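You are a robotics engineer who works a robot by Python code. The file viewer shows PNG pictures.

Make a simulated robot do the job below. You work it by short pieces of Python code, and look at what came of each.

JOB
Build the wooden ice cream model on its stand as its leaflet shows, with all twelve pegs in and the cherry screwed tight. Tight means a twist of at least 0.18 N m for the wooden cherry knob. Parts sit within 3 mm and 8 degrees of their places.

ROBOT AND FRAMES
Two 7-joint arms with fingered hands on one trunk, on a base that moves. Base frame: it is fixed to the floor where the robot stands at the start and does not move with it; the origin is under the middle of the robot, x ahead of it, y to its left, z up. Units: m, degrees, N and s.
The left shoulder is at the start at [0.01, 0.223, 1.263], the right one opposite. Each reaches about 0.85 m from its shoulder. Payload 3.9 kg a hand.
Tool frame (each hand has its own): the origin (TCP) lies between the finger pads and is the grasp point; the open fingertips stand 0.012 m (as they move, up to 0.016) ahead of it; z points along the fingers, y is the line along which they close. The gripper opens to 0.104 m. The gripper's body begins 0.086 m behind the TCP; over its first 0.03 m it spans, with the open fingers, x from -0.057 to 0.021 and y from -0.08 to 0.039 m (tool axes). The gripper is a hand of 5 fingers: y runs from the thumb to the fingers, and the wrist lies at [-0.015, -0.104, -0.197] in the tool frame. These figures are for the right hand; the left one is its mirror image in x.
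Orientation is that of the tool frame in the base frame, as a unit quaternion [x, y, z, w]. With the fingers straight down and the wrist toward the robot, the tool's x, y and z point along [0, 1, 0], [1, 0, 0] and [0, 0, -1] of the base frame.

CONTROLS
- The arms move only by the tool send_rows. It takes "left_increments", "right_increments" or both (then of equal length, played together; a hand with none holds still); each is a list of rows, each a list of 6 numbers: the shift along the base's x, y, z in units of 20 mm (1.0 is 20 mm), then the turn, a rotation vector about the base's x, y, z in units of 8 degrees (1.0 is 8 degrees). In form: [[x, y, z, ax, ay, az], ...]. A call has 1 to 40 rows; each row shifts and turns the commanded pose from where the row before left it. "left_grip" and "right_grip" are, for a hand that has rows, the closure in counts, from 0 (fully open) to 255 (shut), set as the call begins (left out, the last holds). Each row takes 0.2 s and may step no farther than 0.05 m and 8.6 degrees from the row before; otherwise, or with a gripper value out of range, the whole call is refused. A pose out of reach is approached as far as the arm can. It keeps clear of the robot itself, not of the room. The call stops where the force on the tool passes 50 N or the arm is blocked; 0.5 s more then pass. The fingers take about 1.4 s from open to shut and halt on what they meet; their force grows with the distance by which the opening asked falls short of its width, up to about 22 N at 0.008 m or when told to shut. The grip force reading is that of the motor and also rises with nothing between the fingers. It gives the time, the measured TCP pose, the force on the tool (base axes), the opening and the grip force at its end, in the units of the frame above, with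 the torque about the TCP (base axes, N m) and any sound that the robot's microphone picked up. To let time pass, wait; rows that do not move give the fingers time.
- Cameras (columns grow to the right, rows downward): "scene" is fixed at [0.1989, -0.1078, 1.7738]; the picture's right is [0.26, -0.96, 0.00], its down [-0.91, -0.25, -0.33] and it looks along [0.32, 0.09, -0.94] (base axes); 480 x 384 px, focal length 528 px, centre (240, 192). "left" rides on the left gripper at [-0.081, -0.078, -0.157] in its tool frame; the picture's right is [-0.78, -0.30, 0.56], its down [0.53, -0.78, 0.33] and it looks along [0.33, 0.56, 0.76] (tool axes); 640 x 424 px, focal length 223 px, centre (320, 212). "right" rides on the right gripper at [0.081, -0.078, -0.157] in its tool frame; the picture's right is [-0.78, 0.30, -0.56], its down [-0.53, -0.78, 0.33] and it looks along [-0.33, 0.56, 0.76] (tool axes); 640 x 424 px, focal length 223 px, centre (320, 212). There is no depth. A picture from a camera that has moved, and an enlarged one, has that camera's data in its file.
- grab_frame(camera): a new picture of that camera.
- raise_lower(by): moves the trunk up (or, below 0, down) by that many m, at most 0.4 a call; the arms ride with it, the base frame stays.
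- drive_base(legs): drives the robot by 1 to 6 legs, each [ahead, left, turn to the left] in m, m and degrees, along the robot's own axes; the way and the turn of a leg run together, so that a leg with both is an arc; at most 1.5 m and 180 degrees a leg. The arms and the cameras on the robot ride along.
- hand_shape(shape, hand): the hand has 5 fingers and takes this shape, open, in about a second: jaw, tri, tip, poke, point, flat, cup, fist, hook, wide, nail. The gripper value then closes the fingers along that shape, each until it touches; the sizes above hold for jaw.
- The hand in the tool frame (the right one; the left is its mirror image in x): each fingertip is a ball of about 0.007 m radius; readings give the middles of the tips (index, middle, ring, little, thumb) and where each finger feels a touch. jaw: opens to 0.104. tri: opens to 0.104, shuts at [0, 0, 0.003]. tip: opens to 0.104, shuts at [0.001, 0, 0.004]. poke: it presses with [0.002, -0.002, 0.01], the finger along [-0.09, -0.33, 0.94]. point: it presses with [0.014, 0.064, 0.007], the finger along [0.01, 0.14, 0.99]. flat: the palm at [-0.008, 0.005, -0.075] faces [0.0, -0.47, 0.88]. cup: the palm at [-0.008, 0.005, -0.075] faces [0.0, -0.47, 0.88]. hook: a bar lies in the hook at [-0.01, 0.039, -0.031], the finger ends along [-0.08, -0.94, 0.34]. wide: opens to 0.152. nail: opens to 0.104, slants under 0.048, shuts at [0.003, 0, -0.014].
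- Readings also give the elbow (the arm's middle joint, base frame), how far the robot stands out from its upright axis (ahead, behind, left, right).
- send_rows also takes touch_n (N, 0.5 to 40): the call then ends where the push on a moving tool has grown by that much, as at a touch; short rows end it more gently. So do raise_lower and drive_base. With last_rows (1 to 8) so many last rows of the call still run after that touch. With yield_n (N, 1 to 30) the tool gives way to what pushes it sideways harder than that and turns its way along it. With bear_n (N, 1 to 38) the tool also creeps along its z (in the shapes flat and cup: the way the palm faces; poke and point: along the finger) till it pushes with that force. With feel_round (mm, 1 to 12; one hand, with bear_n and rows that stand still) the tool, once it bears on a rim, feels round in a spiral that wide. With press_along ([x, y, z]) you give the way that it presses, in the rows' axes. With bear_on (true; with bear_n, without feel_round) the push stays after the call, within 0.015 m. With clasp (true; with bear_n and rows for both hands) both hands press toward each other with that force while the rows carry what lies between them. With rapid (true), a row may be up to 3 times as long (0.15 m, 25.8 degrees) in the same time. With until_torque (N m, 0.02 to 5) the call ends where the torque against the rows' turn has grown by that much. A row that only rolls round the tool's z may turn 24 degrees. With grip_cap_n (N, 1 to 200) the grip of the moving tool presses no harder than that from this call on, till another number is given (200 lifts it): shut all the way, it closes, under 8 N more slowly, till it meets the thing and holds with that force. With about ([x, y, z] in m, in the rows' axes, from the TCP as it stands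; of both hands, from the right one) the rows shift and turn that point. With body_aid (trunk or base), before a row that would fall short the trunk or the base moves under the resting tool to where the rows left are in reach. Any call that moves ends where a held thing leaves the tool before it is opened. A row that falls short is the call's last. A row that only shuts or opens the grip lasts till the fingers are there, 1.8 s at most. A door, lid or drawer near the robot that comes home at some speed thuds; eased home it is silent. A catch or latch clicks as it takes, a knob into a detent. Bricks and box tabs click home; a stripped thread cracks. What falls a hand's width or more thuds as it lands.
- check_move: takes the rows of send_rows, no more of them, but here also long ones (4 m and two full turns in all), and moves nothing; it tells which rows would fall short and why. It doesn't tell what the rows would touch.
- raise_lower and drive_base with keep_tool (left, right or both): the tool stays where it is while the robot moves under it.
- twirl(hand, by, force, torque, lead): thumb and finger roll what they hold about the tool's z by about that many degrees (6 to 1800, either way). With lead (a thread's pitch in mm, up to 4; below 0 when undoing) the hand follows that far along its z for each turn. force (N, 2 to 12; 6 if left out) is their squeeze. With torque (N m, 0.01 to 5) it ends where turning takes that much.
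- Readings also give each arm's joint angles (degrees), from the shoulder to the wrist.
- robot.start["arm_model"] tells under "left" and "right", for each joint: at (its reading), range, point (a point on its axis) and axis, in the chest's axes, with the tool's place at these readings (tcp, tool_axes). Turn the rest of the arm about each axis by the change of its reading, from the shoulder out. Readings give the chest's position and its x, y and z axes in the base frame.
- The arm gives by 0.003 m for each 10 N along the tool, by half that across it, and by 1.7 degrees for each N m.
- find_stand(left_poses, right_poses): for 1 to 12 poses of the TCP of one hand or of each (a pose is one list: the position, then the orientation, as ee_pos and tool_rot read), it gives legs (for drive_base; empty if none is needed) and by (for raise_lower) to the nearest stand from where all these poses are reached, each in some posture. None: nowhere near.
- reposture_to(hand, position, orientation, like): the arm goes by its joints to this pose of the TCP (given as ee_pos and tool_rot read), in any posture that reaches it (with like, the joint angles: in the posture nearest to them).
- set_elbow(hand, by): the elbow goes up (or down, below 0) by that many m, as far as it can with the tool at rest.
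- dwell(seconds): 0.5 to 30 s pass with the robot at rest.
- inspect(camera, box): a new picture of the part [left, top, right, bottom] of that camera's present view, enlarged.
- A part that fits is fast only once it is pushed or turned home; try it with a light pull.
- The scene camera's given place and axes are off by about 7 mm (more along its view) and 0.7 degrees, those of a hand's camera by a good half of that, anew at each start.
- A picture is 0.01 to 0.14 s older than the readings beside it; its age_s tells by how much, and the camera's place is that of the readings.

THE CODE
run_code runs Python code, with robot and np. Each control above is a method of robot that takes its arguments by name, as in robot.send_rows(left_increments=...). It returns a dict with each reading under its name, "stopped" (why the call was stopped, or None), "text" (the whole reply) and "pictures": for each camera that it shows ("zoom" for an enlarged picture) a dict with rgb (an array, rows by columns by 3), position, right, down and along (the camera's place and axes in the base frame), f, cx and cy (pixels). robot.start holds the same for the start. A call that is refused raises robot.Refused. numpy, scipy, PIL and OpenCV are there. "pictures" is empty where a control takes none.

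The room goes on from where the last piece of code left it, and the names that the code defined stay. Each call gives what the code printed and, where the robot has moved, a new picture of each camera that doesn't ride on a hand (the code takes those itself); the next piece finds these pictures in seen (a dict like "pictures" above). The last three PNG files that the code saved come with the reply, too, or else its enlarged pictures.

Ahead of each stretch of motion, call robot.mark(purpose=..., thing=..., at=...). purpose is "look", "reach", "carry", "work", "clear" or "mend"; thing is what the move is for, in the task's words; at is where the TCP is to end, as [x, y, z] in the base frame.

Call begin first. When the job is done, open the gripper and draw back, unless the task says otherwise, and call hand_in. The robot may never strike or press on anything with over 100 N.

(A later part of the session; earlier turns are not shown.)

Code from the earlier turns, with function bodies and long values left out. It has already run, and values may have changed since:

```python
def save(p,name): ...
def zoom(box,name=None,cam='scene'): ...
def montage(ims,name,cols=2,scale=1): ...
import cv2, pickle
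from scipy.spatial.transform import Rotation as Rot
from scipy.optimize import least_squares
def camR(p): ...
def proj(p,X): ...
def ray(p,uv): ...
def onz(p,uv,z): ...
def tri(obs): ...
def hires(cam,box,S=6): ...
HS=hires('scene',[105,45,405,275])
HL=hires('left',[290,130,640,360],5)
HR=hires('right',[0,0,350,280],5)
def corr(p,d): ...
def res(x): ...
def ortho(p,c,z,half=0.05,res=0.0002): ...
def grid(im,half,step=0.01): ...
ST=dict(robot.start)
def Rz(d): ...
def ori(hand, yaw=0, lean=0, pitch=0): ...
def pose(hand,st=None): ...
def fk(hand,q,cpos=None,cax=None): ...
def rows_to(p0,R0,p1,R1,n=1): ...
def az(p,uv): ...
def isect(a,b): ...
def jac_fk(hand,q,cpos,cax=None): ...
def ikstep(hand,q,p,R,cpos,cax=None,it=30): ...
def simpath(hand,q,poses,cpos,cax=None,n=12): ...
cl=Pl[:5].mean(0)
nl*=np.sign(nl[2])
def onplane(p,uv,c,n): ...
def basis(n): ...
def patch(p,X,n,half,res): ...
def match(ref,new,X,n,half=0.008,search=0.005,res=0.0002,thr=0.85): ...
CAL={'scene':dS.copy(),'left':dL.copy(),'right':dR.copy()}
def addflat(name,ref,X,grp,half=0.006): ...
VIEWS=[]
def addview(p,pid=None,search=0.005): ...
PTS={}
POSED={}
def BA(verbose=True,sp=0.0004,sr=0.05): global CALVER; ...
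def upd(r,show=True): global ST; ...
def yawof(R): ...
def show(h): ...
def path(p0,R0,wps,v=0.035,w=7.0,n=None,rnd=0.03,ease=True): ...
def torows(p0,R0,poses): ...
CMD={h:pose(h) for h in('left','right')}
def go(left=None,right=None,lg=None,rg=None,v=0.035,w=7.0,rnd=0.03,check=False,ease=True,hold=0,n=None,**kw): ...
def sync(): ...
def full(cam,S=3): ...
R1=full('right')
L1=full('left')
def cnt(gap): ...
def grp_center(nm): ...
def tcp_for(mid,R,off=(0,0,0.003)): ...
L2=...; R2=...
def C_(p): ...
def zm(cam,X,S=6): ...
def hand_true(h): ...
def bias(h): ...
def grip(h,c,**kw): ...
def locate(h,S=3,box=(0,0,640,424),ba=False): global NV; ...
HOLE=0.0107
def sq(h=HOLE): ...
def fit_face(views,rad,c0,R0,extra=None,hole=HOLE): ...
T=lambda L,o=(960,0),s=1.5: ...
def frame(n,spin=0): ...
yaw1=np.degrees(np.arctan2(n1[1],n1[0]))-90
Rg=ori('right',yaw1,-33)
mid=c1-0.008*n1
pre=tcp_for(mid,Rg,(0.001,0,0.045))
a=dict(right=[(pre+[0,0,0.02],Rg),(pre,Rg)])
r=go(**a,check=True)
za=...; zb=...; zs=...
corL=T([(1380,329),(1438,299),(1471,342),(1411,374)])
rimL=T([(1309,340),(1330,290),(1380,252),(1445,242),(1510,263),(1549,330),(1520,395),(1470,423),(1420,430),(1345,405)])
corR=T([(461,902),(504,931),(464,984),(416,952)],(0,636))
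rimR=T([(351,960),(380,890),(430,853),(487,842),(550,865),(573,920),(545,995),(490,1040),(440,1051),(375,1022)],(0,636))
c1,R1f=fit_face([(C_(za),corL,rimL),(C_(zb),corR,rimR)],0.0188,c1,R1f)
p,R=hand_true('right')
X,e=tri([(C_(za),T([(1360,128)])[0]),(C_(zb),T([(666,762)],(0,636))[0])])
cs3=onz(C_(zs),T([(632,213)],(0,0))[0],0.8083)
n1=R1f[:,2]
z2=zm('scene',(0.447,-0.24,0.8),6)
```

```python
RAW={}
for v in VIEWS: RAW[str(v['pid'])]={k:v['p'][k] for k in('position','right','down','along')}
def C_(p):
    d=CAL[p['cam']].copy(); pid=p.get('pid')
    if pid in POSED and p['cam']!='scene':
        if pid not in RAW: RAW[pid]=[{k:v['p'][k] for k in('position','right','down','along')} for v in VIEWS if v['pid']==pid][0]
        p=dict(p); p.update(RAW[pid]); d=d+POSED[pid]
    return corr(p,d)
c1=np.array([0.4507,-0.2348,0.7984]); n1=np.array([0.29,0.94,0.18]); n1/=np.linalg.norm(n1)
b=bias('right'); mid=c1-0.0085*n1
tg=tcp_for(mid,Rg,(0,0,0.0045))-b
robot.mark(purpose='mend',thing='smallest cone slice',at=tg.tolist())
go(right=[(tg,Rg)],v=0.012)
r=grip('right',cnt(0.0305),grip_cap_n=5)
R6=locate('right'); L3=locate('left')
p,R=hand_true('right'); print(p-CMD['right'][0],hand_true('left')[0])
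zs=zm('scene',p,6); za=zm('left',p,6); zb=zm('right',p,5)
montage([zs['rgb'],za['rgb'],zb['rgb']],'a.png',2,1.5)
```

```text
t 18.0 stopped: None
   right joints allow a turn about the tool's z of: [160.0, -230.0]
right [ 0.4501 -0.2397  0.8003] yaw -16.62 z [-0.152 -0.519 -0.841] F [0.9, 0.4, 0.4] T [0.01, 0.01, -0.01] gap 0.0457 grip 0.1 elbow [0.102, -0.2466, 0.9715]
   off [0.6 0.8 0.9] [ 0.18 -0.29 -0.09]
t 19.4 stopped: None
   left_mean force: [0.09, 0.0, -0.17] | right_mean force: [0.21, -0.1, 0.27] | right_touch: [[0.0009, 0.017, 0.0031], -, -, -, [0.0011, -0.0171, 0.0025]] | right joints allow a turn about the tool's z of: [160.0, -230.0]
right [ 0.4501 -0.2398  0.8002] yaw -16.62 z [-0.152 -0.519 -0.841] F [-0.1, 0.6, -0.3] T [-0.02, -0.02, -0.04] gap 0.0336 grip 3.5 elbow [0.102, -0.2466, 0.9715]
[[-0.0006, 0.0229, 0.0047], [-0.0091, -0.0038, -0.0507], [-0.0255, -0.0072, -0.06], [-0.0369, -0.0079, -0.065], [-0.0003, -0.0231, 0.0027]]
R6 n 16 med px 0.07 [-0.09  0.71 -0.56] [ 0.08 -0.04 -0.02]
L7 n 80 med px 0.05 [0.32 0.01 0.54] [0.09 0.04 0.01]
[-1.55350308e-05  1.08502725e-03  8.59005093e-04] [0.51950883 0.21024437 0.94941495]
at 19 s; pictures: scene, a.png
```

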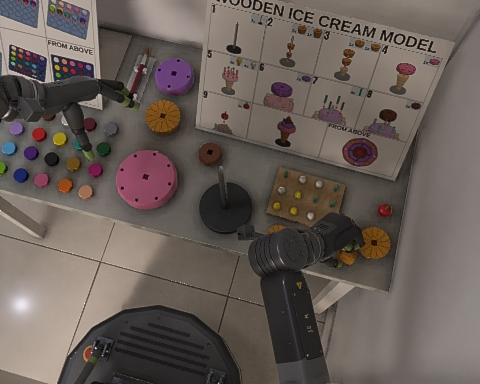

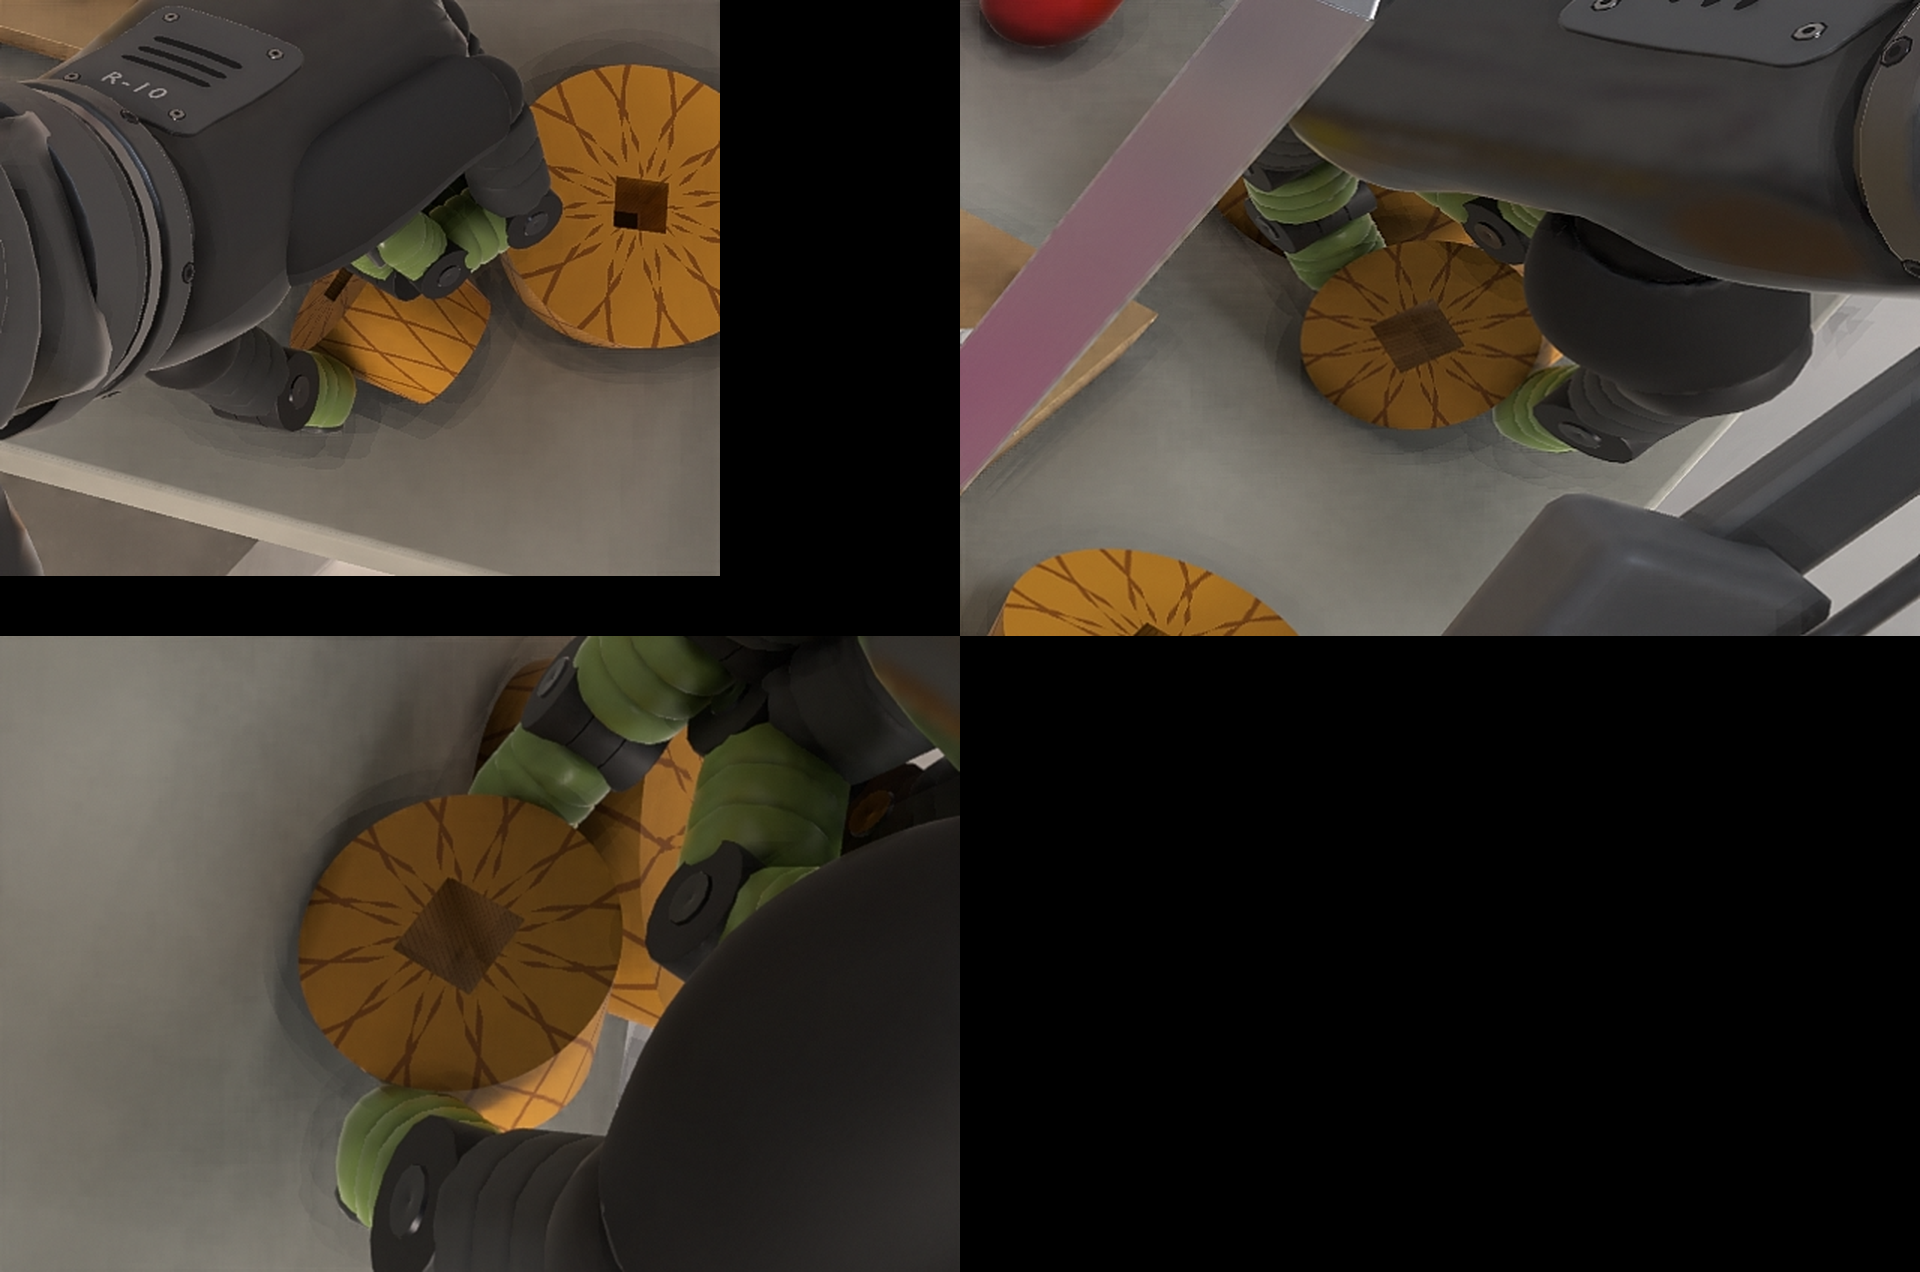

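```python
from scipy.ndimage import map_coordinates, gaussian_filter
def circ(r,z=0,c=(0,0),n=72):
    a=np.arange(n)*2*np.pi/n
    return np.c_[c[0]+r*np.cos(a),c[1]+r*np.sin(a),np.full(n,z)],np.c_[-np.sin(a),np.cos(a),0*a]
def sqr(h,z=0,n=10):
    S=sq(h); P=[];Tn=[]
    for i in range(4):
        a,b=S[i],S[(i+1)%4]
        for t in np.linspace(0.12,0.88,n): P.append(a+(b-a)*t+[0,0,z]); Tn.append((b-a)/h)
    return np.array(P),np.array(Tn)
def cat(*E): return np.concatenate([e[0] for e in E]),np.concatenate([e[1] for e in E])
def edges_meas(cam,P,Tn,rng,thr=2.0):
    if 'fl' not in cam or cam.get('fl_id')!=id(cam['rgb']):
        cam['fl']=[gaussian_filter(np.sqrt(cam['rgb'][...,k].astype(np.float32)+8)*16,0.8) for k in range(3)]; cam['fl_id']=id(cam['rgb'])
    U=proj(cam,P); t=proj(cam,P+Tn*1e-4)-U; t/=np.linalg.norm(t,axis=1)[:,None]+1e-12; n=np.c_[t[:,1],-t[:,0]]
    s=np.arange(-rng-1,rng+1.01,0.5); G=0
    H,W=cam['rgb'].shape[:2]
    for k in range(3):
        I=0
        for o in (-2,-1,0,1,2):
            Q=U[:,None,:]+s[None,:,None]*n[:,None,:]+o*t[:,None,:]-0.5
            I=I+map_coordinates(cam['fl'][k],[Q[...,1],Q[...,0]],order=1,mode='nearest')/5
        G=G+(I[:,2:]-I[:,:-2])**2
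    G=np.sqrt(G); s=s[1:-1]
    Gw=G*np.exp(-0.5*(s/(rng*0.9))**2)
    i=np.clip(Gw.argmax(1),1,len(s)-2); ar=np.arange(len(U))
    for _ in range(2): i=np.clip(i+(G[ar,np.minimum(i+1,len(s)-1)]>G[ar,i])-1*(G[ar,i-1]>G[ar,i]),1,len(s)-2)
    a,b,c=G[ar,i-1],G[ar,i],G[ar,i+1]
    off=s[i]+0.5*np.clip(0.5*(a-c)/np.minimum(a-2*b+c,-1e-6),-1,1)
    ok=(b>thr)&(b>=a)&(b>=c)&(U[:,0]>4)&(U[:,1]>4)&(U[:,0]<W-4)&(U[:,1]<H-4)
    return U+off[:,None]*n,n,ok
def edgefit(views,model,c,R,free=(0,1,2,3,4,5),par=(),rngs=(10,6,4,3,2.5),prior=None,verbose=True,thr=2.0):
    """model(cam,c,R,par)-> local points,tangents"""
    free=list(free); x=np.r_[np.zeros(len(free)),par]; c=np.array(c,float); nf=len(free)
    def un(x):
        d=np.zeros(6); d[free]=x[:nf]; return c+d[:3],Rot.from_rotvec(d[3:]).as_matrix()@R,x[nf:]
    for rng in rngs:
        cc,RR,pp=un(x); M=[]
        for cam in views:
            P,Tn=model(cam,cc,RR,pp); M.append(edges_meas(cam,cc+P@RR.T,Tn@RR.T,rng,thr))
        def f(x):
            cc,RR,pp=un(x); r=[]
            for cam,(Q,n,ok) in zip(views,M):
                P,_=model(cam,cc,RR,pp); r.append(((proj(cam,cc+P@RR.T)-Q)*n).sum(1)[ok])
            if prior: r.append(np.array(prior(cc,RR,pp)))
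            return np.concatenate(r)
        s=least_squares(f,x,loss='cauchy',f_scale=max(0.5,rng/5),x_scale=[1e-3 if k<3 else 0.03 for k in free]+[1e-3]*len(par)); x=s.x
    cc,RR,pp=un(x)
    if verbose:
        sd=np.sqrt(np.diag(np.linalg.pinv(s.jac.T@s.jac)))*0.5
        print('inl',(np.abs(s.fun)<1).sum(),'/',sum(len(m[2]) for m in M),'c',cc.round(4),'n',RR[:,2].round(4),'yaw',np.degrees(np.arctan2(RR[1,0],RR[0,0])).round(2),'par',np.round(pp,5),'sd',np.round([v*1e3 if k<3 else np.degrees(v) for v,k in zip(sd,free)],2))
    return cc,RR,pp
def overlay(cam,model,c,R,pp=(),s=1.5,col=(0,255,0),im=None):
    if im is None: im=cv2.resize(cam['rgb'],None,fx=s,fy=s,interpolation=cv2.INTER_CUBIC)
    P,_=model(cam,c,R,pp)
    for u in proj(cam,c+P@R.T): cv2.circle(im,(int(round((u[0]*s-0.5)*8)),int(round((u[1]*s-0.5)*8))),8,col,-1,cv2.LINE_AA,3)
    return im
def m_slice(rad): return lambda cam,c,R,pp: cat(circ(pp[0] if len(pp) else rad),sqr(pp[1] if len(pp)>1 else HOLE))
# sizes from the start views
for nm,c,yw,rad,vs in [('s1',(0.4393,-0.1887),-4,0.0188,[HS,HR,R1]),('s2',(0.4427,-0.1147),0,0.0244,[HS,HR,HL,R2]),('s3',(0.4798,-0.2895),6,0.03,[HS,HR]),('s4',(0.6293,0.1758),0,0.0355,[HL,L1,R1])]:
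    print(nm,end=' '); edgefit([C_(v) for v in vs],m_slice(rad),(c[0],c[1],0.8083),Rz(yw),free=(0,1,2,5),par=(rad,HOLE),rngs=(5,3,2.5))
V=[C_(zb),C_(za)]
c1,R1f,_=edgefit(V,m_slice(0.0188),c1,R1f)
montage([overlay(v,m_slice(0.0188),c1,R1f) for v in V],'a.png',2)
```

```text
s1 inl 323 / 336 c [ 0.4391 -0.1885  0.8081] n [0. 0. 1.] yaw -5.32 par [0.01873 0.01076] sd [0.04 0.02 0.11 0.41]
s2 inl 445 / 448 c [ 0.4426 -0.1144  0.8082] n [0. 0. 1.] yaw 0.03 par [0.02446 0.01084] sd [0.01 0.01 0.04 0.28]
s3 inl 195 / 224 c [ 0.4794 -0.2893  0.8082] n [0. 0. 1.] yaw 6.47 par [0.03022 0.01082] sd [0.05 0.04 0.12 0.5 ]
s4 inl 331 / 336 c [0.6297 0.176  0.8083] n [0. 0. 1.] yaw -2.22 par [0.0359  0.01079] sd [0.05 0.04 0.09 0.64]
inl 184 / 224 c [ 0.4507 -0.2345  0.7987] n [0.2799 0.9386 0.2016] yaw -166.02 par [] sd [0.03 0.14 0.08 0.26 0.51 0.25]
at 19 s; pictures: a.png
```

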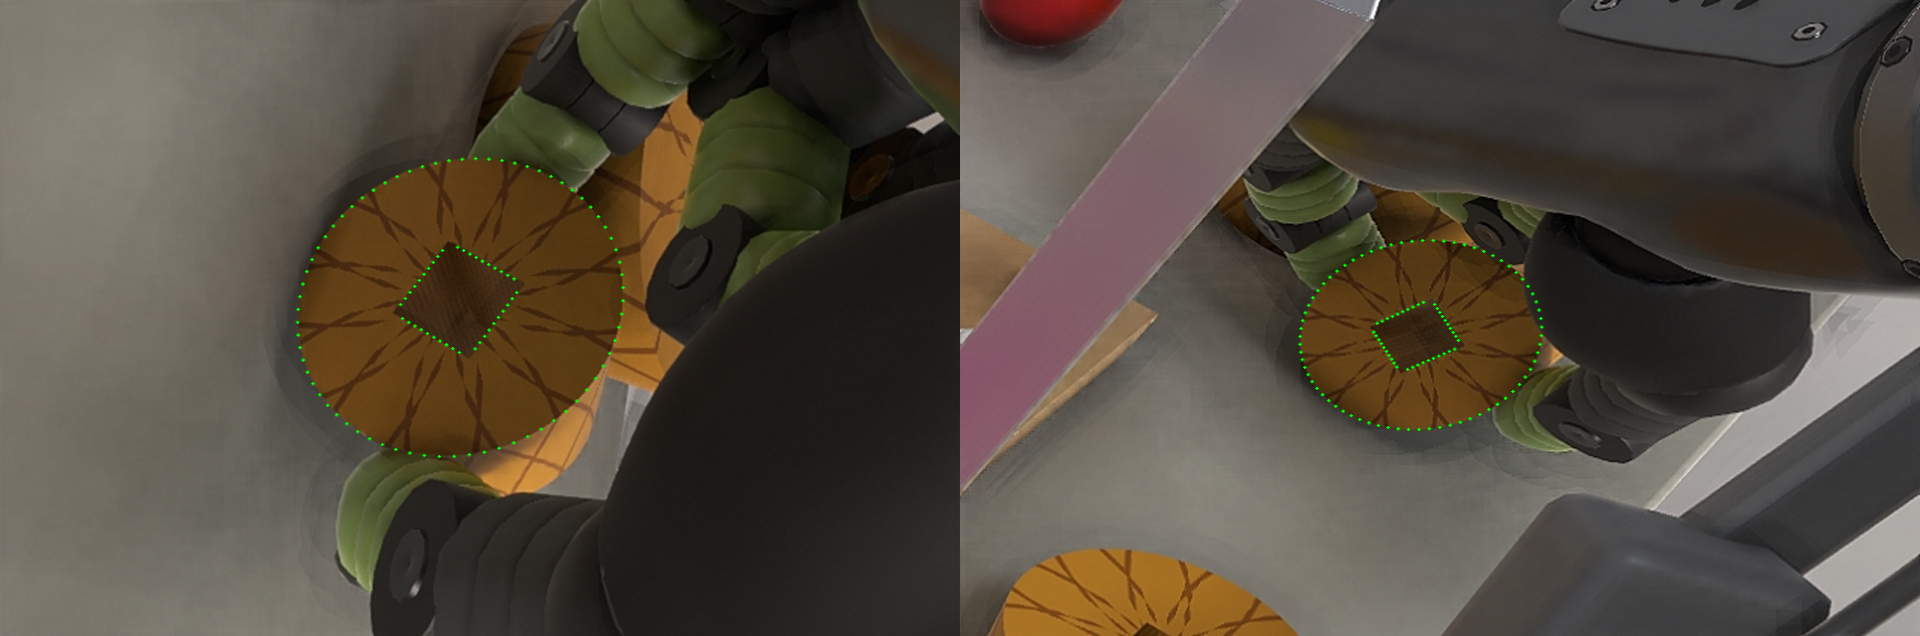

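```python
HOLE=0.0108
POSTW=0.010
def m_post(lo=-0.19,shoulder=True):
    def m(cam,c,R,pp):
        w=pp[0] if len(pp) else POSTW
        v=R0p.T@(cam['position']-c0p); S=sq(w); P=[];Tn=[]
        vis=[v@(sq(1)[i]+sq(1)[(i+1)%4])>0.012 for i in range(4)]
        for i in range(4):
            if vis[i] or vis[i-1]:
                for z in np.linspace(lo,-0.003,30): P.append(S[i]+[0,0,z]); Tn.append([0,0,1.])
            if vis[i] and shoulder:
                for t in np.linspace(.1,.9,8): P.append(S[i]+(S[(i+1)%4]-S[i])*t); Tn.append((S[(i+1)%4]-S[i])/w)
        return np.array(P),np.array(Tn)
    return m
c0p=np.array([0.4795,0.0,0.9895]); R0p=Rz(2.3)
V=[C_(v) for v in (HS,HL,HR,R1,L2)]
cp,Rp,pp=edgefit(V,m_post(),c0p,R0p,par=(0.01,),rngs=(6,4,3,2))
print(PTS['post'])
ims=[]
for v in V:
    im=overlay(v,m_post(),cp,Rp,pp,s=2); u=(proj(v,cp)[0]*2).astype(int); u=np.maximum(u,250); ims.append(im[u[1]-250:u[1]+250,u[0]-250:u[0]+250])
montage([i for i in ims if i.size],'a.png',3)
p,R=hand_true('right')
HOLD=(R.T@(c1-p),R.T@R1f); print(HOLD)
def hand_for(c,Rp_,hold,yaw_pref):
    best=None
    for k in range(4):
        Rh=Rp_@Rz(90*k)@hold[1].T; d=abs((yawof(Rh)-yaw_pref+180)%360-180)
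        if best is None or d<best[0]: best=(d,np.array(c)-Rh@hold[0],Rh)
    return best[1],best[2]
ph,Rh=hand_for([cp[0],cp[1],1.05],Rz(2.3),HOLD,-45); print(ph,yawof(Rh),Rh.round(2))
```

```text
inl 389 / 492 c [4.792e-01 3.000e-04 9.893e-01] n [-1.1e-03 -9.0e-04  1.0e+00] yaw 2.36 par [0.00978] sd [0.02 0.03 0.05 0.01 0.02 0.17]
[ 4.79458405e-01 -2.07156266e-06  1.00561198e+00]
(array([ 0.00511496, -0.00022907, -0.00149979]), array([[-0.66174007, -0.2245412 ,  0.71531904],
       [-0.31952944,  0.94757454,  0.00185105],
       [-0.67823375, -0.22734058, -0.69879556]]))
[ 4.76950157e-01 -8.50011015e-04  1.04529355e+00] -69.06549722421663 [[ 0.65  0.36  0.67]
 [ 0.25 -0.93  0.25]
 [ 0.72  0.   -0.7 ]]
at 19 s; pictures: a.png
```

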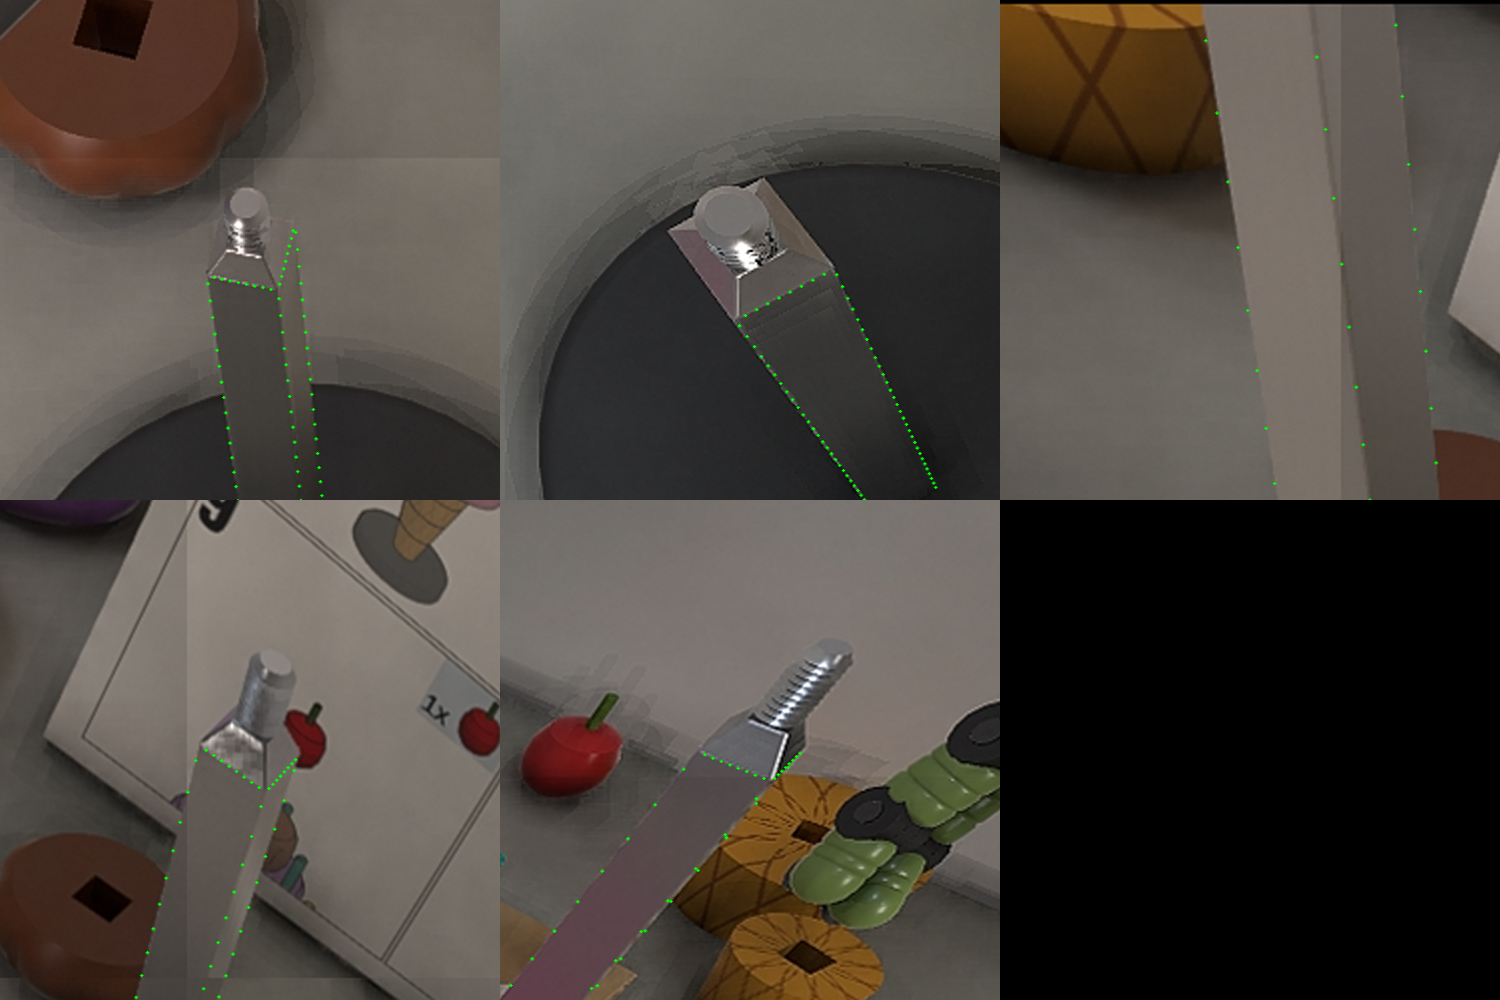

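```python
HSPH=np.array([[0.081,-0.078,-0.157,0.033],[0.04,-0.082,-0.16,0.018],[-0.015,-0.104,-0.197,0.065],[-0.015,-0.065,-0.15,0.048],[-0.005,-0.03,-0.105,0.03],[-0.03,-0.03,-0.105,0.03],[0.0,0.015,-0.085,0.022],[-0.035,0.015,-0.085,0.024],[0.0,-0.045,-0.07,0.024],[-0.04,0.02,-0.045,0.016],[-0.018,0.02,-0.035,0.014],[0,0.04,-0.03,0.012],[0,-0.035,-0.02,0.012]])
def spheres(h,p,R):
    S=HSPH[:,:3]*([1,1,1] if h=='right' else [-1,1,1]); return p+S@R.T,HSPH[:,3]
MODEL=[(0.78,0.793,0.053),(0.78,1.006,0.007)]   # z0,z1,radius about the post
def clearance(h,wps,v=0.035,w=7.0,rnd=0.03,other=None):
    out={}
    o='left' if h=='right' else 'right'
    So,ro=spheres(o,*(other or CMD[o]))
    for i,(p,R) in enumerate(path(*CMD[h],wps,v/2,w/2,None,rnd)):
        S,r=spheres(h,p,R); d={}
        rad=np.linalg.norm(S[:,:2]-cp[:2],axis=1)
        d['model']=np.min([np.hypot(np.maximum(rad-a,0),np.maximum(np.maximum(S[:,2]-z1,z0-S[:,2]),0))-r for z0,z1,a in MODEL],0)
        d['wall']=S[:,1]+0.342-r; d['table']=np.where(S[:,0]+r>0.40,S[:,2]-0.78-r,1)
        dl=np.maximum((S-cl)@nl,0); d['leaf']=np.sqrt(dl**2+np.maximum(S[:,1]-0.108,0)**2+np.maximum(S[:,2]-1.045,0)**2)-r
        d['other']=(np.linalg.norm(S[:,None]-So[None],axis=2)-r[:,None]-ro[None]).min(1)
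        for k,a in d.items():
            if k not in out or a.min()<out[k][0]: out[k]=(round(float(a.min()),3),int(a.argmin()),i)
    print(h,out); return min(a[0] for a in out.values())
def slerp(Ra,Rb,t): return Rot.from_rotvec(Rot.from_matrix(Rb@Ra.T).as_rotvec()*t).as_matrix()@Ra
ph,Rh=hand_for([cp[0],cp[1],1.043],Rz(2.36),HOLD,-45)
p0,R0c=CMD['right']
wps=[(p0+[-0.003,0.008,0.035],R0c),((0.44,-0.19,0.93),slerp(R0c,Rh,0.45)),((0.46,-0.06,1.055),slerp(R0c,Rh,0.92)),(ph+[0,-0.01,0.008],Rh),(ph,Rh)]
clearance('right',wps,rnd=0.02)
r=go(right=wps,rnd=0.02,check=True)
```

```text
right {'model': (0.044, 12, 32), 'wall': (0.072, 9, 0), 'table': (0.028, 12, 0), 'leaf': (0.118, 11, 0), 'other': (0.149, 0, 32)}
18 every row is in reach
right fingertips at the last pose, as now bent (base frame): [[0.487, -0.021, 1.037], [0.435, -0.012, 1.068], [0.418, -0.015, 1.063], [0.406, -0.019, 1.06], [0.47, 0.022, 1.037]]
at 19 s; pictures: scene
```

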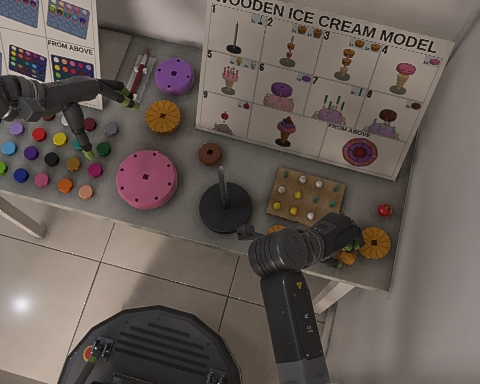

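```python
def elbowsim(h,wps,q=None,start=None,v=0.035,w=7.0,rnd=0.03,pr=True):
    q=np.array(ST[h+'_joint angles'] if q is None else q); cpos=np.array(ST['chest position']); out=[]
    for p,R in path(*(start or CMD[h]),wps,v,w,None,rnd):
        q,e,pts=ikstep(h,q,p,R,cpos,ST['chest axes']); out.append(np.r_[pts[3],pts[5],e])
    out=np.array(out)
    if pr: print('elbow y',out[:,1].round(3),'\nend q',q.round(0),'elbow',out[-1,:3].round(3),'max err',out[:,6].max().round(4))
    return q
print(ST['right_joint angles'])
elbowsim('right',[(CMD['right'][0],CMD['right'][1])],q=[-17.8,13.8,7.2,112.2,5.7,-49.9,57.2],start=(np.array([0.437,-0.1906,0.8008]),ori('right',-45,30)))
elbowsim('right',[(np.array([0.437,-0.1906,0.8008]),ori('right',-45,30))],q=[6.5,9.8,9.1,140.6,13.9,-110.7,2.0],start=(np.array([0.4002,-0.1407,0.9923]),ori('right',0,0)))
elbowsim('right',wps,rnd=0.02)
wps2=[(p0+[-0.002,0.01,0.035],R0c),((0.43,-0.13,0.90),slerp(R0c,Rh,0.45)),((0.44,-0.04,1.0),slerp(R0c,Rh,0.8)),(ph+[-0.025,-0.015,0.012],Rh),(ph+[0,0,0.005],Rh),(ph,Rh)]
elbowsim('right',wps2,rnd=0.02); clearance('right',wps2,rnd=0.02)
```

```text
[4.0, 27.1, -23.2, 102.2, -20.6, -84.2, 32.2]
elbow y [-0.186 -0.192 -0.199 -0.206 -0.212 -0.218 -0.222 -0.225 -0.228 -0.23
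 -0.231 -0.232] 
end q [  3.  24. -20. 101. -22. -83.  29.] elbow [ 0.095 -0.232  0.964] max err 0.0001
elbow y [-0.157 -0.146 -0.13  -0.113 -0.096 -0.079 -0.065 -0.052 -0.044 -0.041] 
end q [ -9. -12.  29. 112.  11. -55.  20.] elbow [ 0.024 -0.041  0.943] max err 0.0
elbow y [-0.245 -0.246 -0.244 -0.24  -0.234 -0.228 -0.22  -0.21  -0.195 -0.176
 -0.155 -0.133 -0.111 -0.088 -0.066 -0.046 -0.035 -0.033] 
end q [  5. -11. -28. 132. -48. -93.  87.] elbow [ 0.103 -0.033  0.946] max err 0.0001
elbow y [-0.244 -0.244 -0.237 -0.227 -0.216 -0.204 -0.191 -0.176 -0.159 -0.14
 -0.119 -0.098 -0.077 -0.06  -0.045 -0.031 -0.025 -0.025] 
end q [  4. -12. -27. 132. -48. -92.  86.] elbow [ 0.099 -0.025  0.947] max err 0.0001
right {'model': (0.033, 0, 9), 'wall': (0.072, 9, 0), 'table': (0.028, 12, 0), 'leaf': (0.117, 11, 0), 'other': (0.149, 0, 32)}
at 19 s; pictures: none, as the robot has not moved
```

```python
robot.mark(purpose='carry',thing='smallest cone slice',at=ph.tolist())
r=go(right=wps2,rnd=0.02,v=0.03,w=6,hold=1)
print(ST.get('right_touch'),ST['stands out'])
def look_held(h,model,hold,S=5,free=(0,1,2,3,4,5),use_other=True,rngs=(14,8,5,3,2.5),scene=False):
    o='left' if h=='right' else 'right'
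    locate(h)
    if use_other: locate(o)
    p,R=hand_true(h); print('bias',((p-CMD[h][0])*1e3).round(2),np.degrees(Rot.from_matrix(R@CMD[h][1].T).as_rotvec()).round(2))
    c=p+R@hold[0]; Rc=R@hold[1]
    V=[C_(zm(h,c,S))]+([C_(zm(o,c-[0,0,0.012],max(2.5,S-1)))] if use_other else [])+([C_(zm('scene',c,6))] if scene else [])
    c2,R2_,_=edgefit(V,model,c,Rc,free=free,rngs=rngs)
    new=(R.T@(c2-p),R.T@R2_); print('slip mm',((new[0]-hold[0])*1e3).round(2),'deg',np.degrees(Rot.from_matrix(new[1]@hold[1].T).as_rotvec()).round(2))
    montage([overlay(v,model,c2,R2_) for v in V],'a.png',2)
    return c2,R2_,new
c1,R1f,HOLD=look_held('right',m_slice(0.01875),HOLD)
```

```text
t 24.7 stopped: None
   right_touch: [[0.0009, 0.0171, 0.0039], -, -, -, [0.0007, -0.0181, 0.0019]] | right joints allow a turn about the tool's z of: [10.0, -180.0]
right [ 4.7610e-01 -9.0000e-04  1.0389e+00] yaw -68.9 z [ 0.671  0.253 -0.697] F [0.1, -0.1, 0.0] T [0.0, 0.0, -0.01] gap 0.032 grip 4.1 elbow [0.1351, -0.0919, 0.9454]
   off [-0.9 -0.   0.6] [-0.24 -0.23  0.11]
[[0.0009, 0.0171, 0.0039], None, None, None, [0.0007, -0.0181, 0.0019]] [0.553, 0.312, 0.525, 0.286]
R8 n 76 med px 0.04 [ 0.67 -1.03  1.04] [-0.02  0.02 -0.08]
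L9 n 83 med px 0.05 [-0.35  0.04 -0.12] [ 0.01  0.01 -0.03]
bias [-0.56 -1.6   0.29] [-0.27 -0.17  0.17]
inl 199 / 224 c [4.7770e-01 3.0000e-04 1.0439e+00] n [-0.0129 -0.0046  0.9999] yaw -177.34 par [] sd [0.01 0.02 0.01 0.04 0.07 0.3 ]
slip mm [ 0.25 -1.83 -0.59] deg [0.3  0.72 0.11]
at 25 s; pictures: scene, a.png
```

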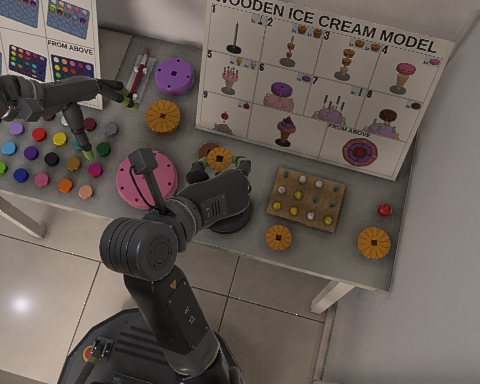

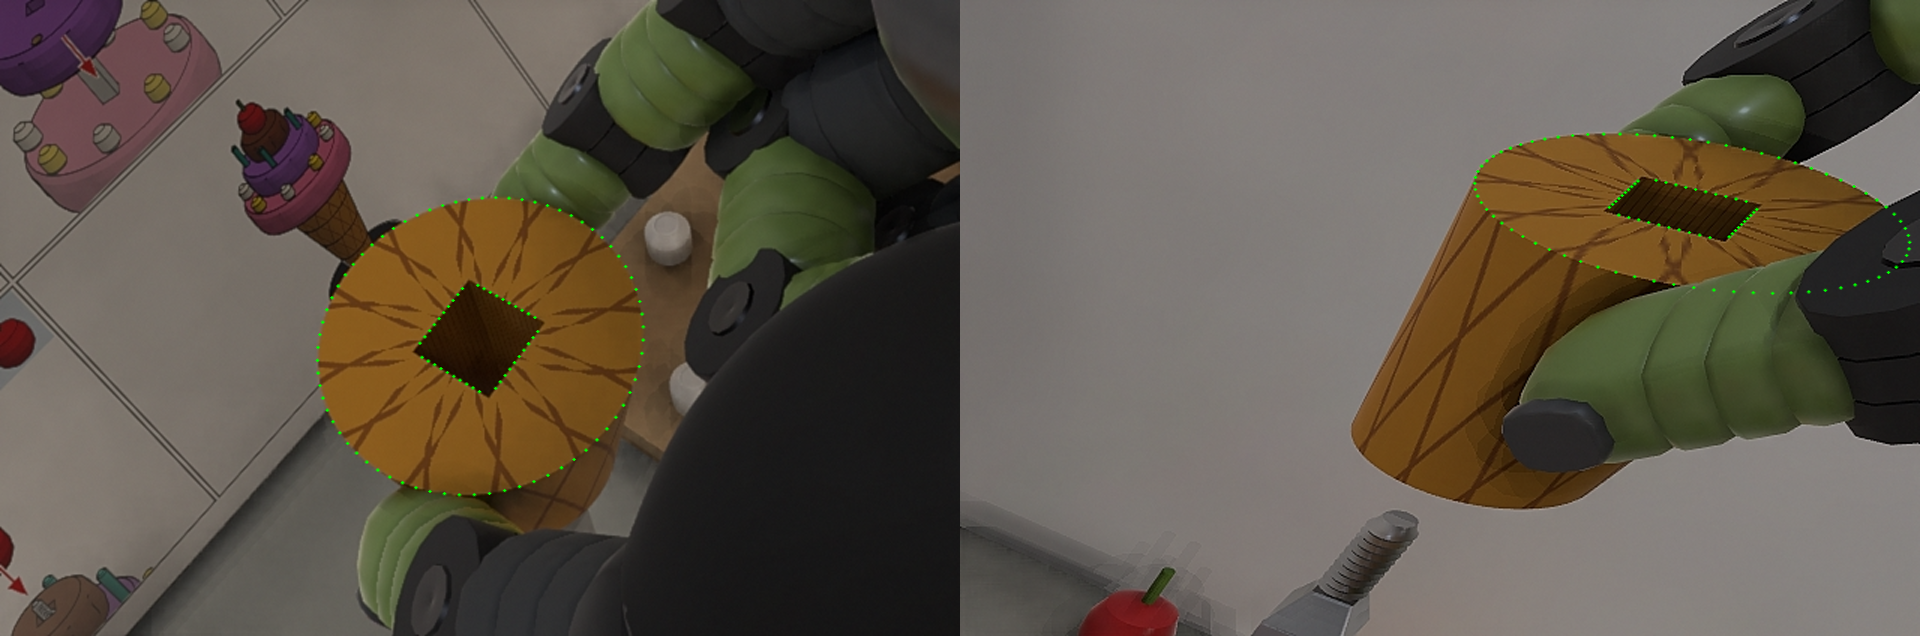

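```python
def corrected(h,c,Rc,ct,Rt):
    """commanded pose that takes the held part from (c,Rc) to (ct,Rt up to quarter turns)"""
    D=min((Rt@Rz(90*k)@Rc.T for k in range(4)),key=lambda M:Rot.from_matrix(M).magnitude())
    p,R=CMD[h]; return np.array(ct)+D@(p-c),D@R
PY=2.36
p1,Rr=corrected('right',c1,R1f,[cp[0],cp[1],1.039],Rz(PY))
robot.mark(purpose='carry',thing='smallest cone slice',at=(p1+[0,0,-0.218]).tolist())
r=go(right=[(p1,Rr),(p1+[0,0,-0.055],Rr)],v=0.005,rnd=0.001,ease=False,touch_n=2.5)
c1,R1f,HOLD=look_held('right',m_slice(0.01875),HOLD)
```

```text
t 27.9 stopped: None
   right_touch: [[0.0008, 0.0169, 0.0034], -, -, -, [-0.0005, -0.0168, 0.0024]] | right joints allow a turn about the tool's z of: [20.0, -360.0]
right [ 4.783e-01 -8.000e-04  9.793e-01] yaw -69.46 z [ 0.659  0.243 -0.712] F [0.0, 0.4, 0.7] T [0.04, -0.01, 0.01] gap 0.032 grip 3.5 elbow [0.1025, -0.1084, 0.9369]
   off [-0.   0.1  0.9] [-0.32  0.16 -0.15]
R10 n 79 med px 0.04 [ 1.17 -0.18 -0.37] [-0.14 -0.11  0.02]
L11 n 80 med px 0.04 [-0.38 -0.03 -0.16] [ 0.01  0.01 -0.03]
bias [-0.99  0.01  0.92] [-0.16  0.16 -0.08]
inl 169 / 224 c [4.789e-01 1.000e-04 9.840e-01] n [-0.0155  0.006   0.9999] yaw -176.7 par [] sd [0.02 0.03 0.03 0.07 0.1  0.43]
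slip mm [-0.89  1.69  0.07] deg [ 0.23  0.98 -1.44]
at 28 s; pictures: scene, a.png
```

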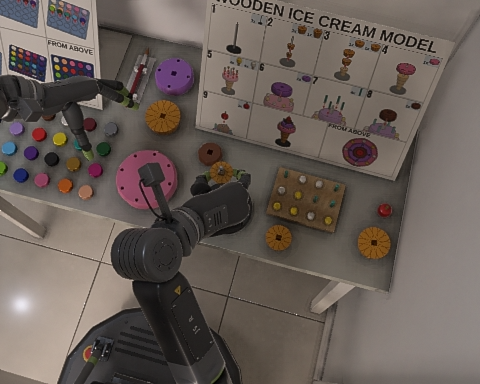

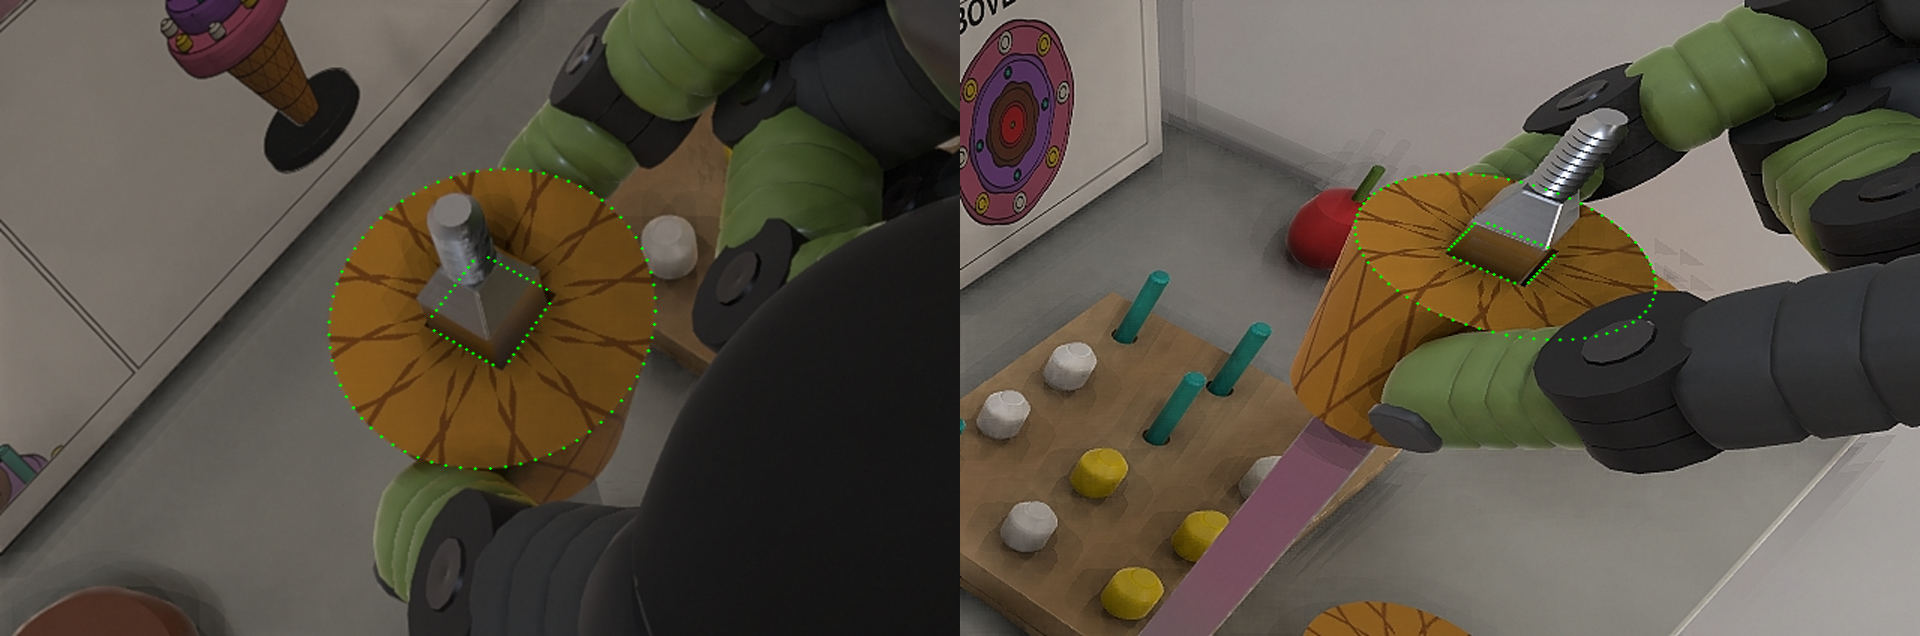

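```python
p1,Rr=CMD['right']
r=go(right=[(p1+[0,0,-0.152],Rr)],v=0.014)
p2,_=CMD['right']
r=go(right=[(p2+[0,0,-0.015],Rr)],v=0.003,ease=False,touch_n=1.5)
c1,R1f,HOLD=look_held('right',m_slice(0.01875),HOLD)
```

```text
t 30.9 stopped: None
   right_touch: [[0.0007, 0.0171, 0.0028], -, -, -, [0.0011, -0.0156, 0.0016]] | right joints allow a turn about the tool's z of: [60.0, -210.0]
right [ 0.4766 -0.0013  0.8274] yaw -69.21 z [ 0.661  0.246 -0.709] F [0.4, 0.3, -0.2] T [0.03, -0.01, 0.01] gap 0.0321 grip 3.7 elbow [0.0761, -0.1622, 0.9422]
   off [-1.7 -0.4  1. ] [-0.26 -0.09  0.1 ]
t 32.6 stopped: stopped in row 6 (right hand): the force on the tool changed by as much as was asked; the commanded pose now lies on the row's line, as far along as the tool got
   right_touch: [[0.0002, 0.017, 0.0031], -, -, -, [0.0009, -0.0176, 0.0024]] | right joints allow a turn about the tool's z of: [60.0, -210.0] | stopped in row 6 (right hand): the force on the tool changed by as much as was asked; the commanded pose now lies on the row's line, as far along as the tool got
right [ 0.4775 -0.0014  0.8184] yaw -69.37 z [ 0.66   0.243 -0.711] F [0.0, 0.3, 0.1] T [0.01, -0.02, 0.01] gap 0.0319 grip 4.4 elbow [0.0761, -0.1613, 0.9406]
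   off [-0.8 -0.5  7. ] [-0.35  0.05 -0.06]
R12 n 52 med px 0.06 [ 1.13 -0.81 -0.18] [-0.07  0.02 -0.01]
L13 n 76 med px 0.05 [-0.24  0.16 -0.03] [ 0.03 -0.   -0.03]
bias [-0.8  -1.02  0.35] [0.04 0.06 0.  ]
inl 168 / 224 c [4.79e-01 6.00e-04 8.27e-01] n [-8.0e-04  2.8e-03  1.0e+00] yaw -176.29 par [] sd [0.02 0.03 0.05 0.14 0.14 0.61]
slip mm [ 3.58 -1.61 -1.59] deg [ 0.71 -0.73  0.16]
at 33 s; pictures: scene, a.png
```

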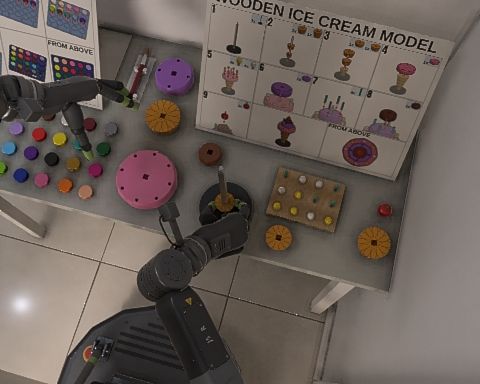

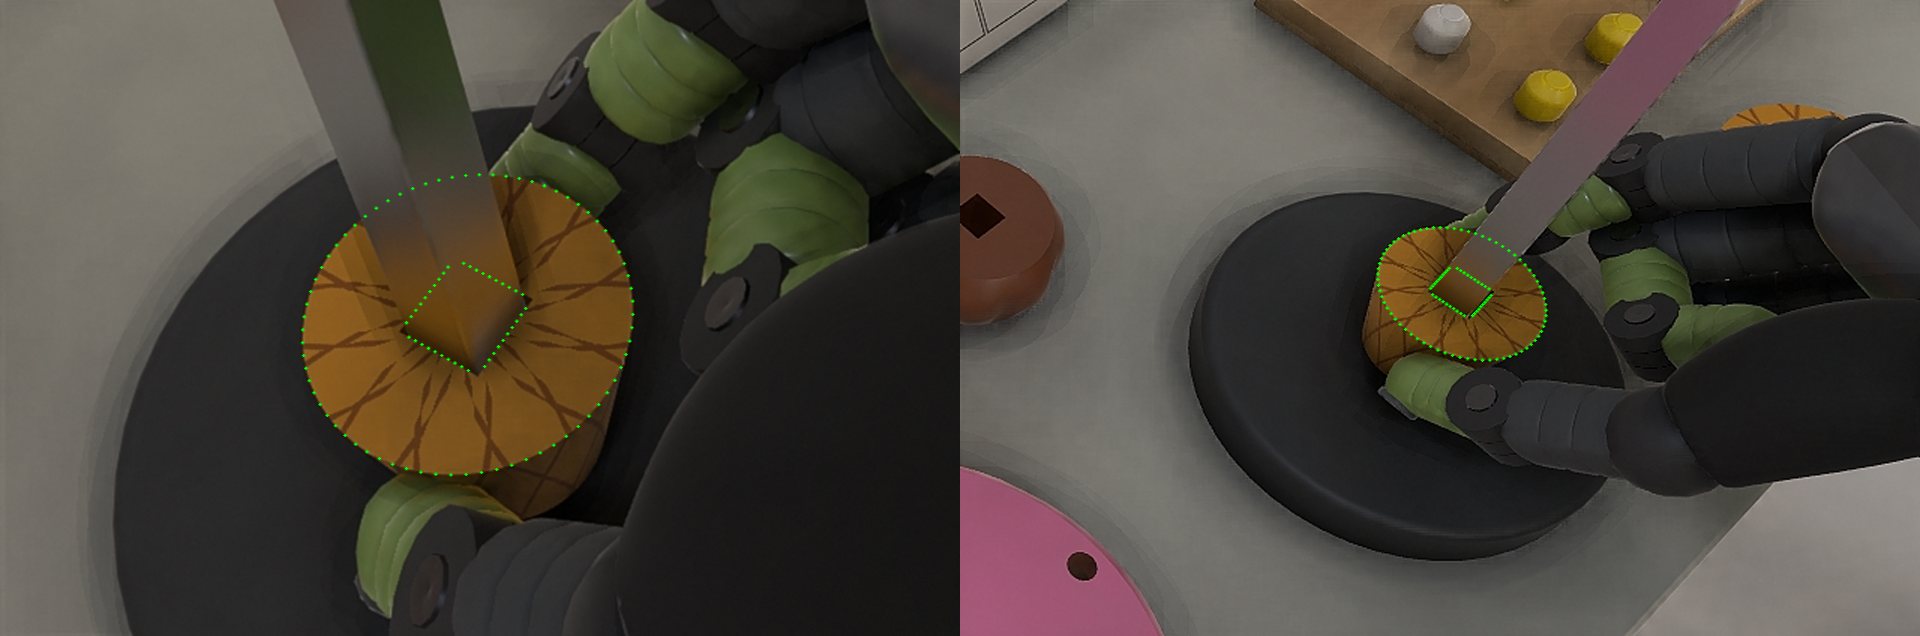

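```python
p0,R0c=CMD['right']; xh=np.cross(R0c[:,1],[0,0,-1.]); xh/=np.linalg.norm(xh); print(xh)
robot.mark(purpose='clear',thing='smallest cone slice',at=(p0-0.04*xh+[0,0,0.025]).tolist())
grip('right',cnt(0.062))
c2=np.array([0.4426,-0.1144,0.8082]); Rg=ori('right',-55,33); b=np.array([-0.0005,0.0,0.001])
tg=tcp_for(c2-[0,0,0.008],Rg,(0,0,0.004))-b
wps=[(p0-0.042*xh+[0,0,0.025],R0c),(tg+[-0.003,0.004,0.045],Rg),(tg+[0,0,0.02],Rg),(tg,Rg)]
MODEL=[(0.78,0.80,0.053),(0.78,1.006,0.007),(0.8,0.827,0.019)]
clearance('right',wps,v=0.025,rnd=0.012)
robot.mark(purpose='reach',thing='second cone slice',at=tg.tolist())
r=go(right=wps,v=0.022,rnd=0.012,hold=1)
def pre_grasp_look(h,c,Rc,rad,S=4):
    locate(h); p,R=hand_true(h); ft=np.array(ST[h+'_fingertips'])
    m=p+R@np.array([0,0,0.004]); d=m-c; y=R[:,1]*[1,1,0]; y/=np.linalg.norm(y); x=np.cross(y,[0,0,-1.])
    print('tips mid from top centre: across %.1f along %.1f z %.1f'%(d@x*1e3,d@y*1e3,d[2]*1e3),'bias',((p-CMD[h][0])*1e3).round(1))
    return d
d=pre_grasp_look('right',c2,Rz(0),0.02446)
L=locate('left')
V=[C_(zm('left',(cp[0],cp[1],0.82),4)),C_(zm('scene',(cp[0],cp[1],0.82),6))]
cc,RR,_=edgefit(V,m_slice(0.01875),c1,R1f)
montage([overlay(v,m_slice(0.01875),cc,RR) for v in V]+[cv2.resize(zm('right',c2,4)['rgb'],None,fx=1.5,fy=1.5)],'a.png',2)
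```

```text
[0.93584841 0.35240284 0.        ]
t 34.5 stopped: None
   left_mean force: [-0.05, 0.0, -0.1] | right_mean force: [-0.04, 0.0, 0.0] | right joints allow a turn about the tool's z of: [60.0, -210.0]
right [ 0.4776 -0.0013  0.8186] yaw -69.37 z [ 0.66   0.243 -0.711] F [0.7, -0.6, 0.5] T [0.02, 0.04, -0.02] gap 0.0605 grip 0.0 elbow [0.0761, -0.1613, 0.9406]
[[-0.0002, 0.038, 0.0041], [-0.0086, -0.0047, -0.0472], [-0.0253, -0.0072, -0.0557], [-0.0364, -0.0084, -0.0626], [-0.0002, -0.0386, 0.0032]]
right {'model': (0.009, 12, 0), 'wall': (0.147, 7, 17), 'table': (0.023, 9, 17), 'leaf': (0.146, 11, 0), 'other': (0.157, 0, 0)}
t 36.8 stopped: stopped in row 9 (right hand): the arm was blocked (forearm on something outside); the commanded pose is now the measured one
   right joints allow a turn about the tool's z of: [80.0, -330.0] | the right forearm leant on something, up to 21 N | stops so far: 1 | stopped in row 9 (right hand): the arm was blocked (forearm on something outside); the commanded pose is now the measured one
right [ 0.4396 -0.0987  0.8457] yaw -56.25 z [ 0.468  0.321 -0.824] F [-0.4, 0.1, 0.1] T [0.01, 0.01, 0.01] gap 0.0605 grip 0.2 elbow [0.0499, -0.2797, 0.989]
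   off [-1.7 16.9 43.1] [ 1.27 -1.01 -1.25]
R14 n 46 med px 0.04 [-0.04  0.06 -0.13] [-0.17 -0.03  0.04]
tips mid from top centre: across 8.5 along -15.4 z 34.0 bias [-0.4  0.5 -0.2]
L15 n 83 med px 0.04 [ 0.39  0.15 -0.43] [-0.09 -0.    0.07]
inl 175 / 224 c [4.790e-01 6.000e-04 8.243e-01] n [-0.0028 -0.0033  1.    ] yaw -176.57 par [] sd [0.02 0.03 0.05 0.18 0.23 0.68]
at 37 s; pictures: scene, a.png
```

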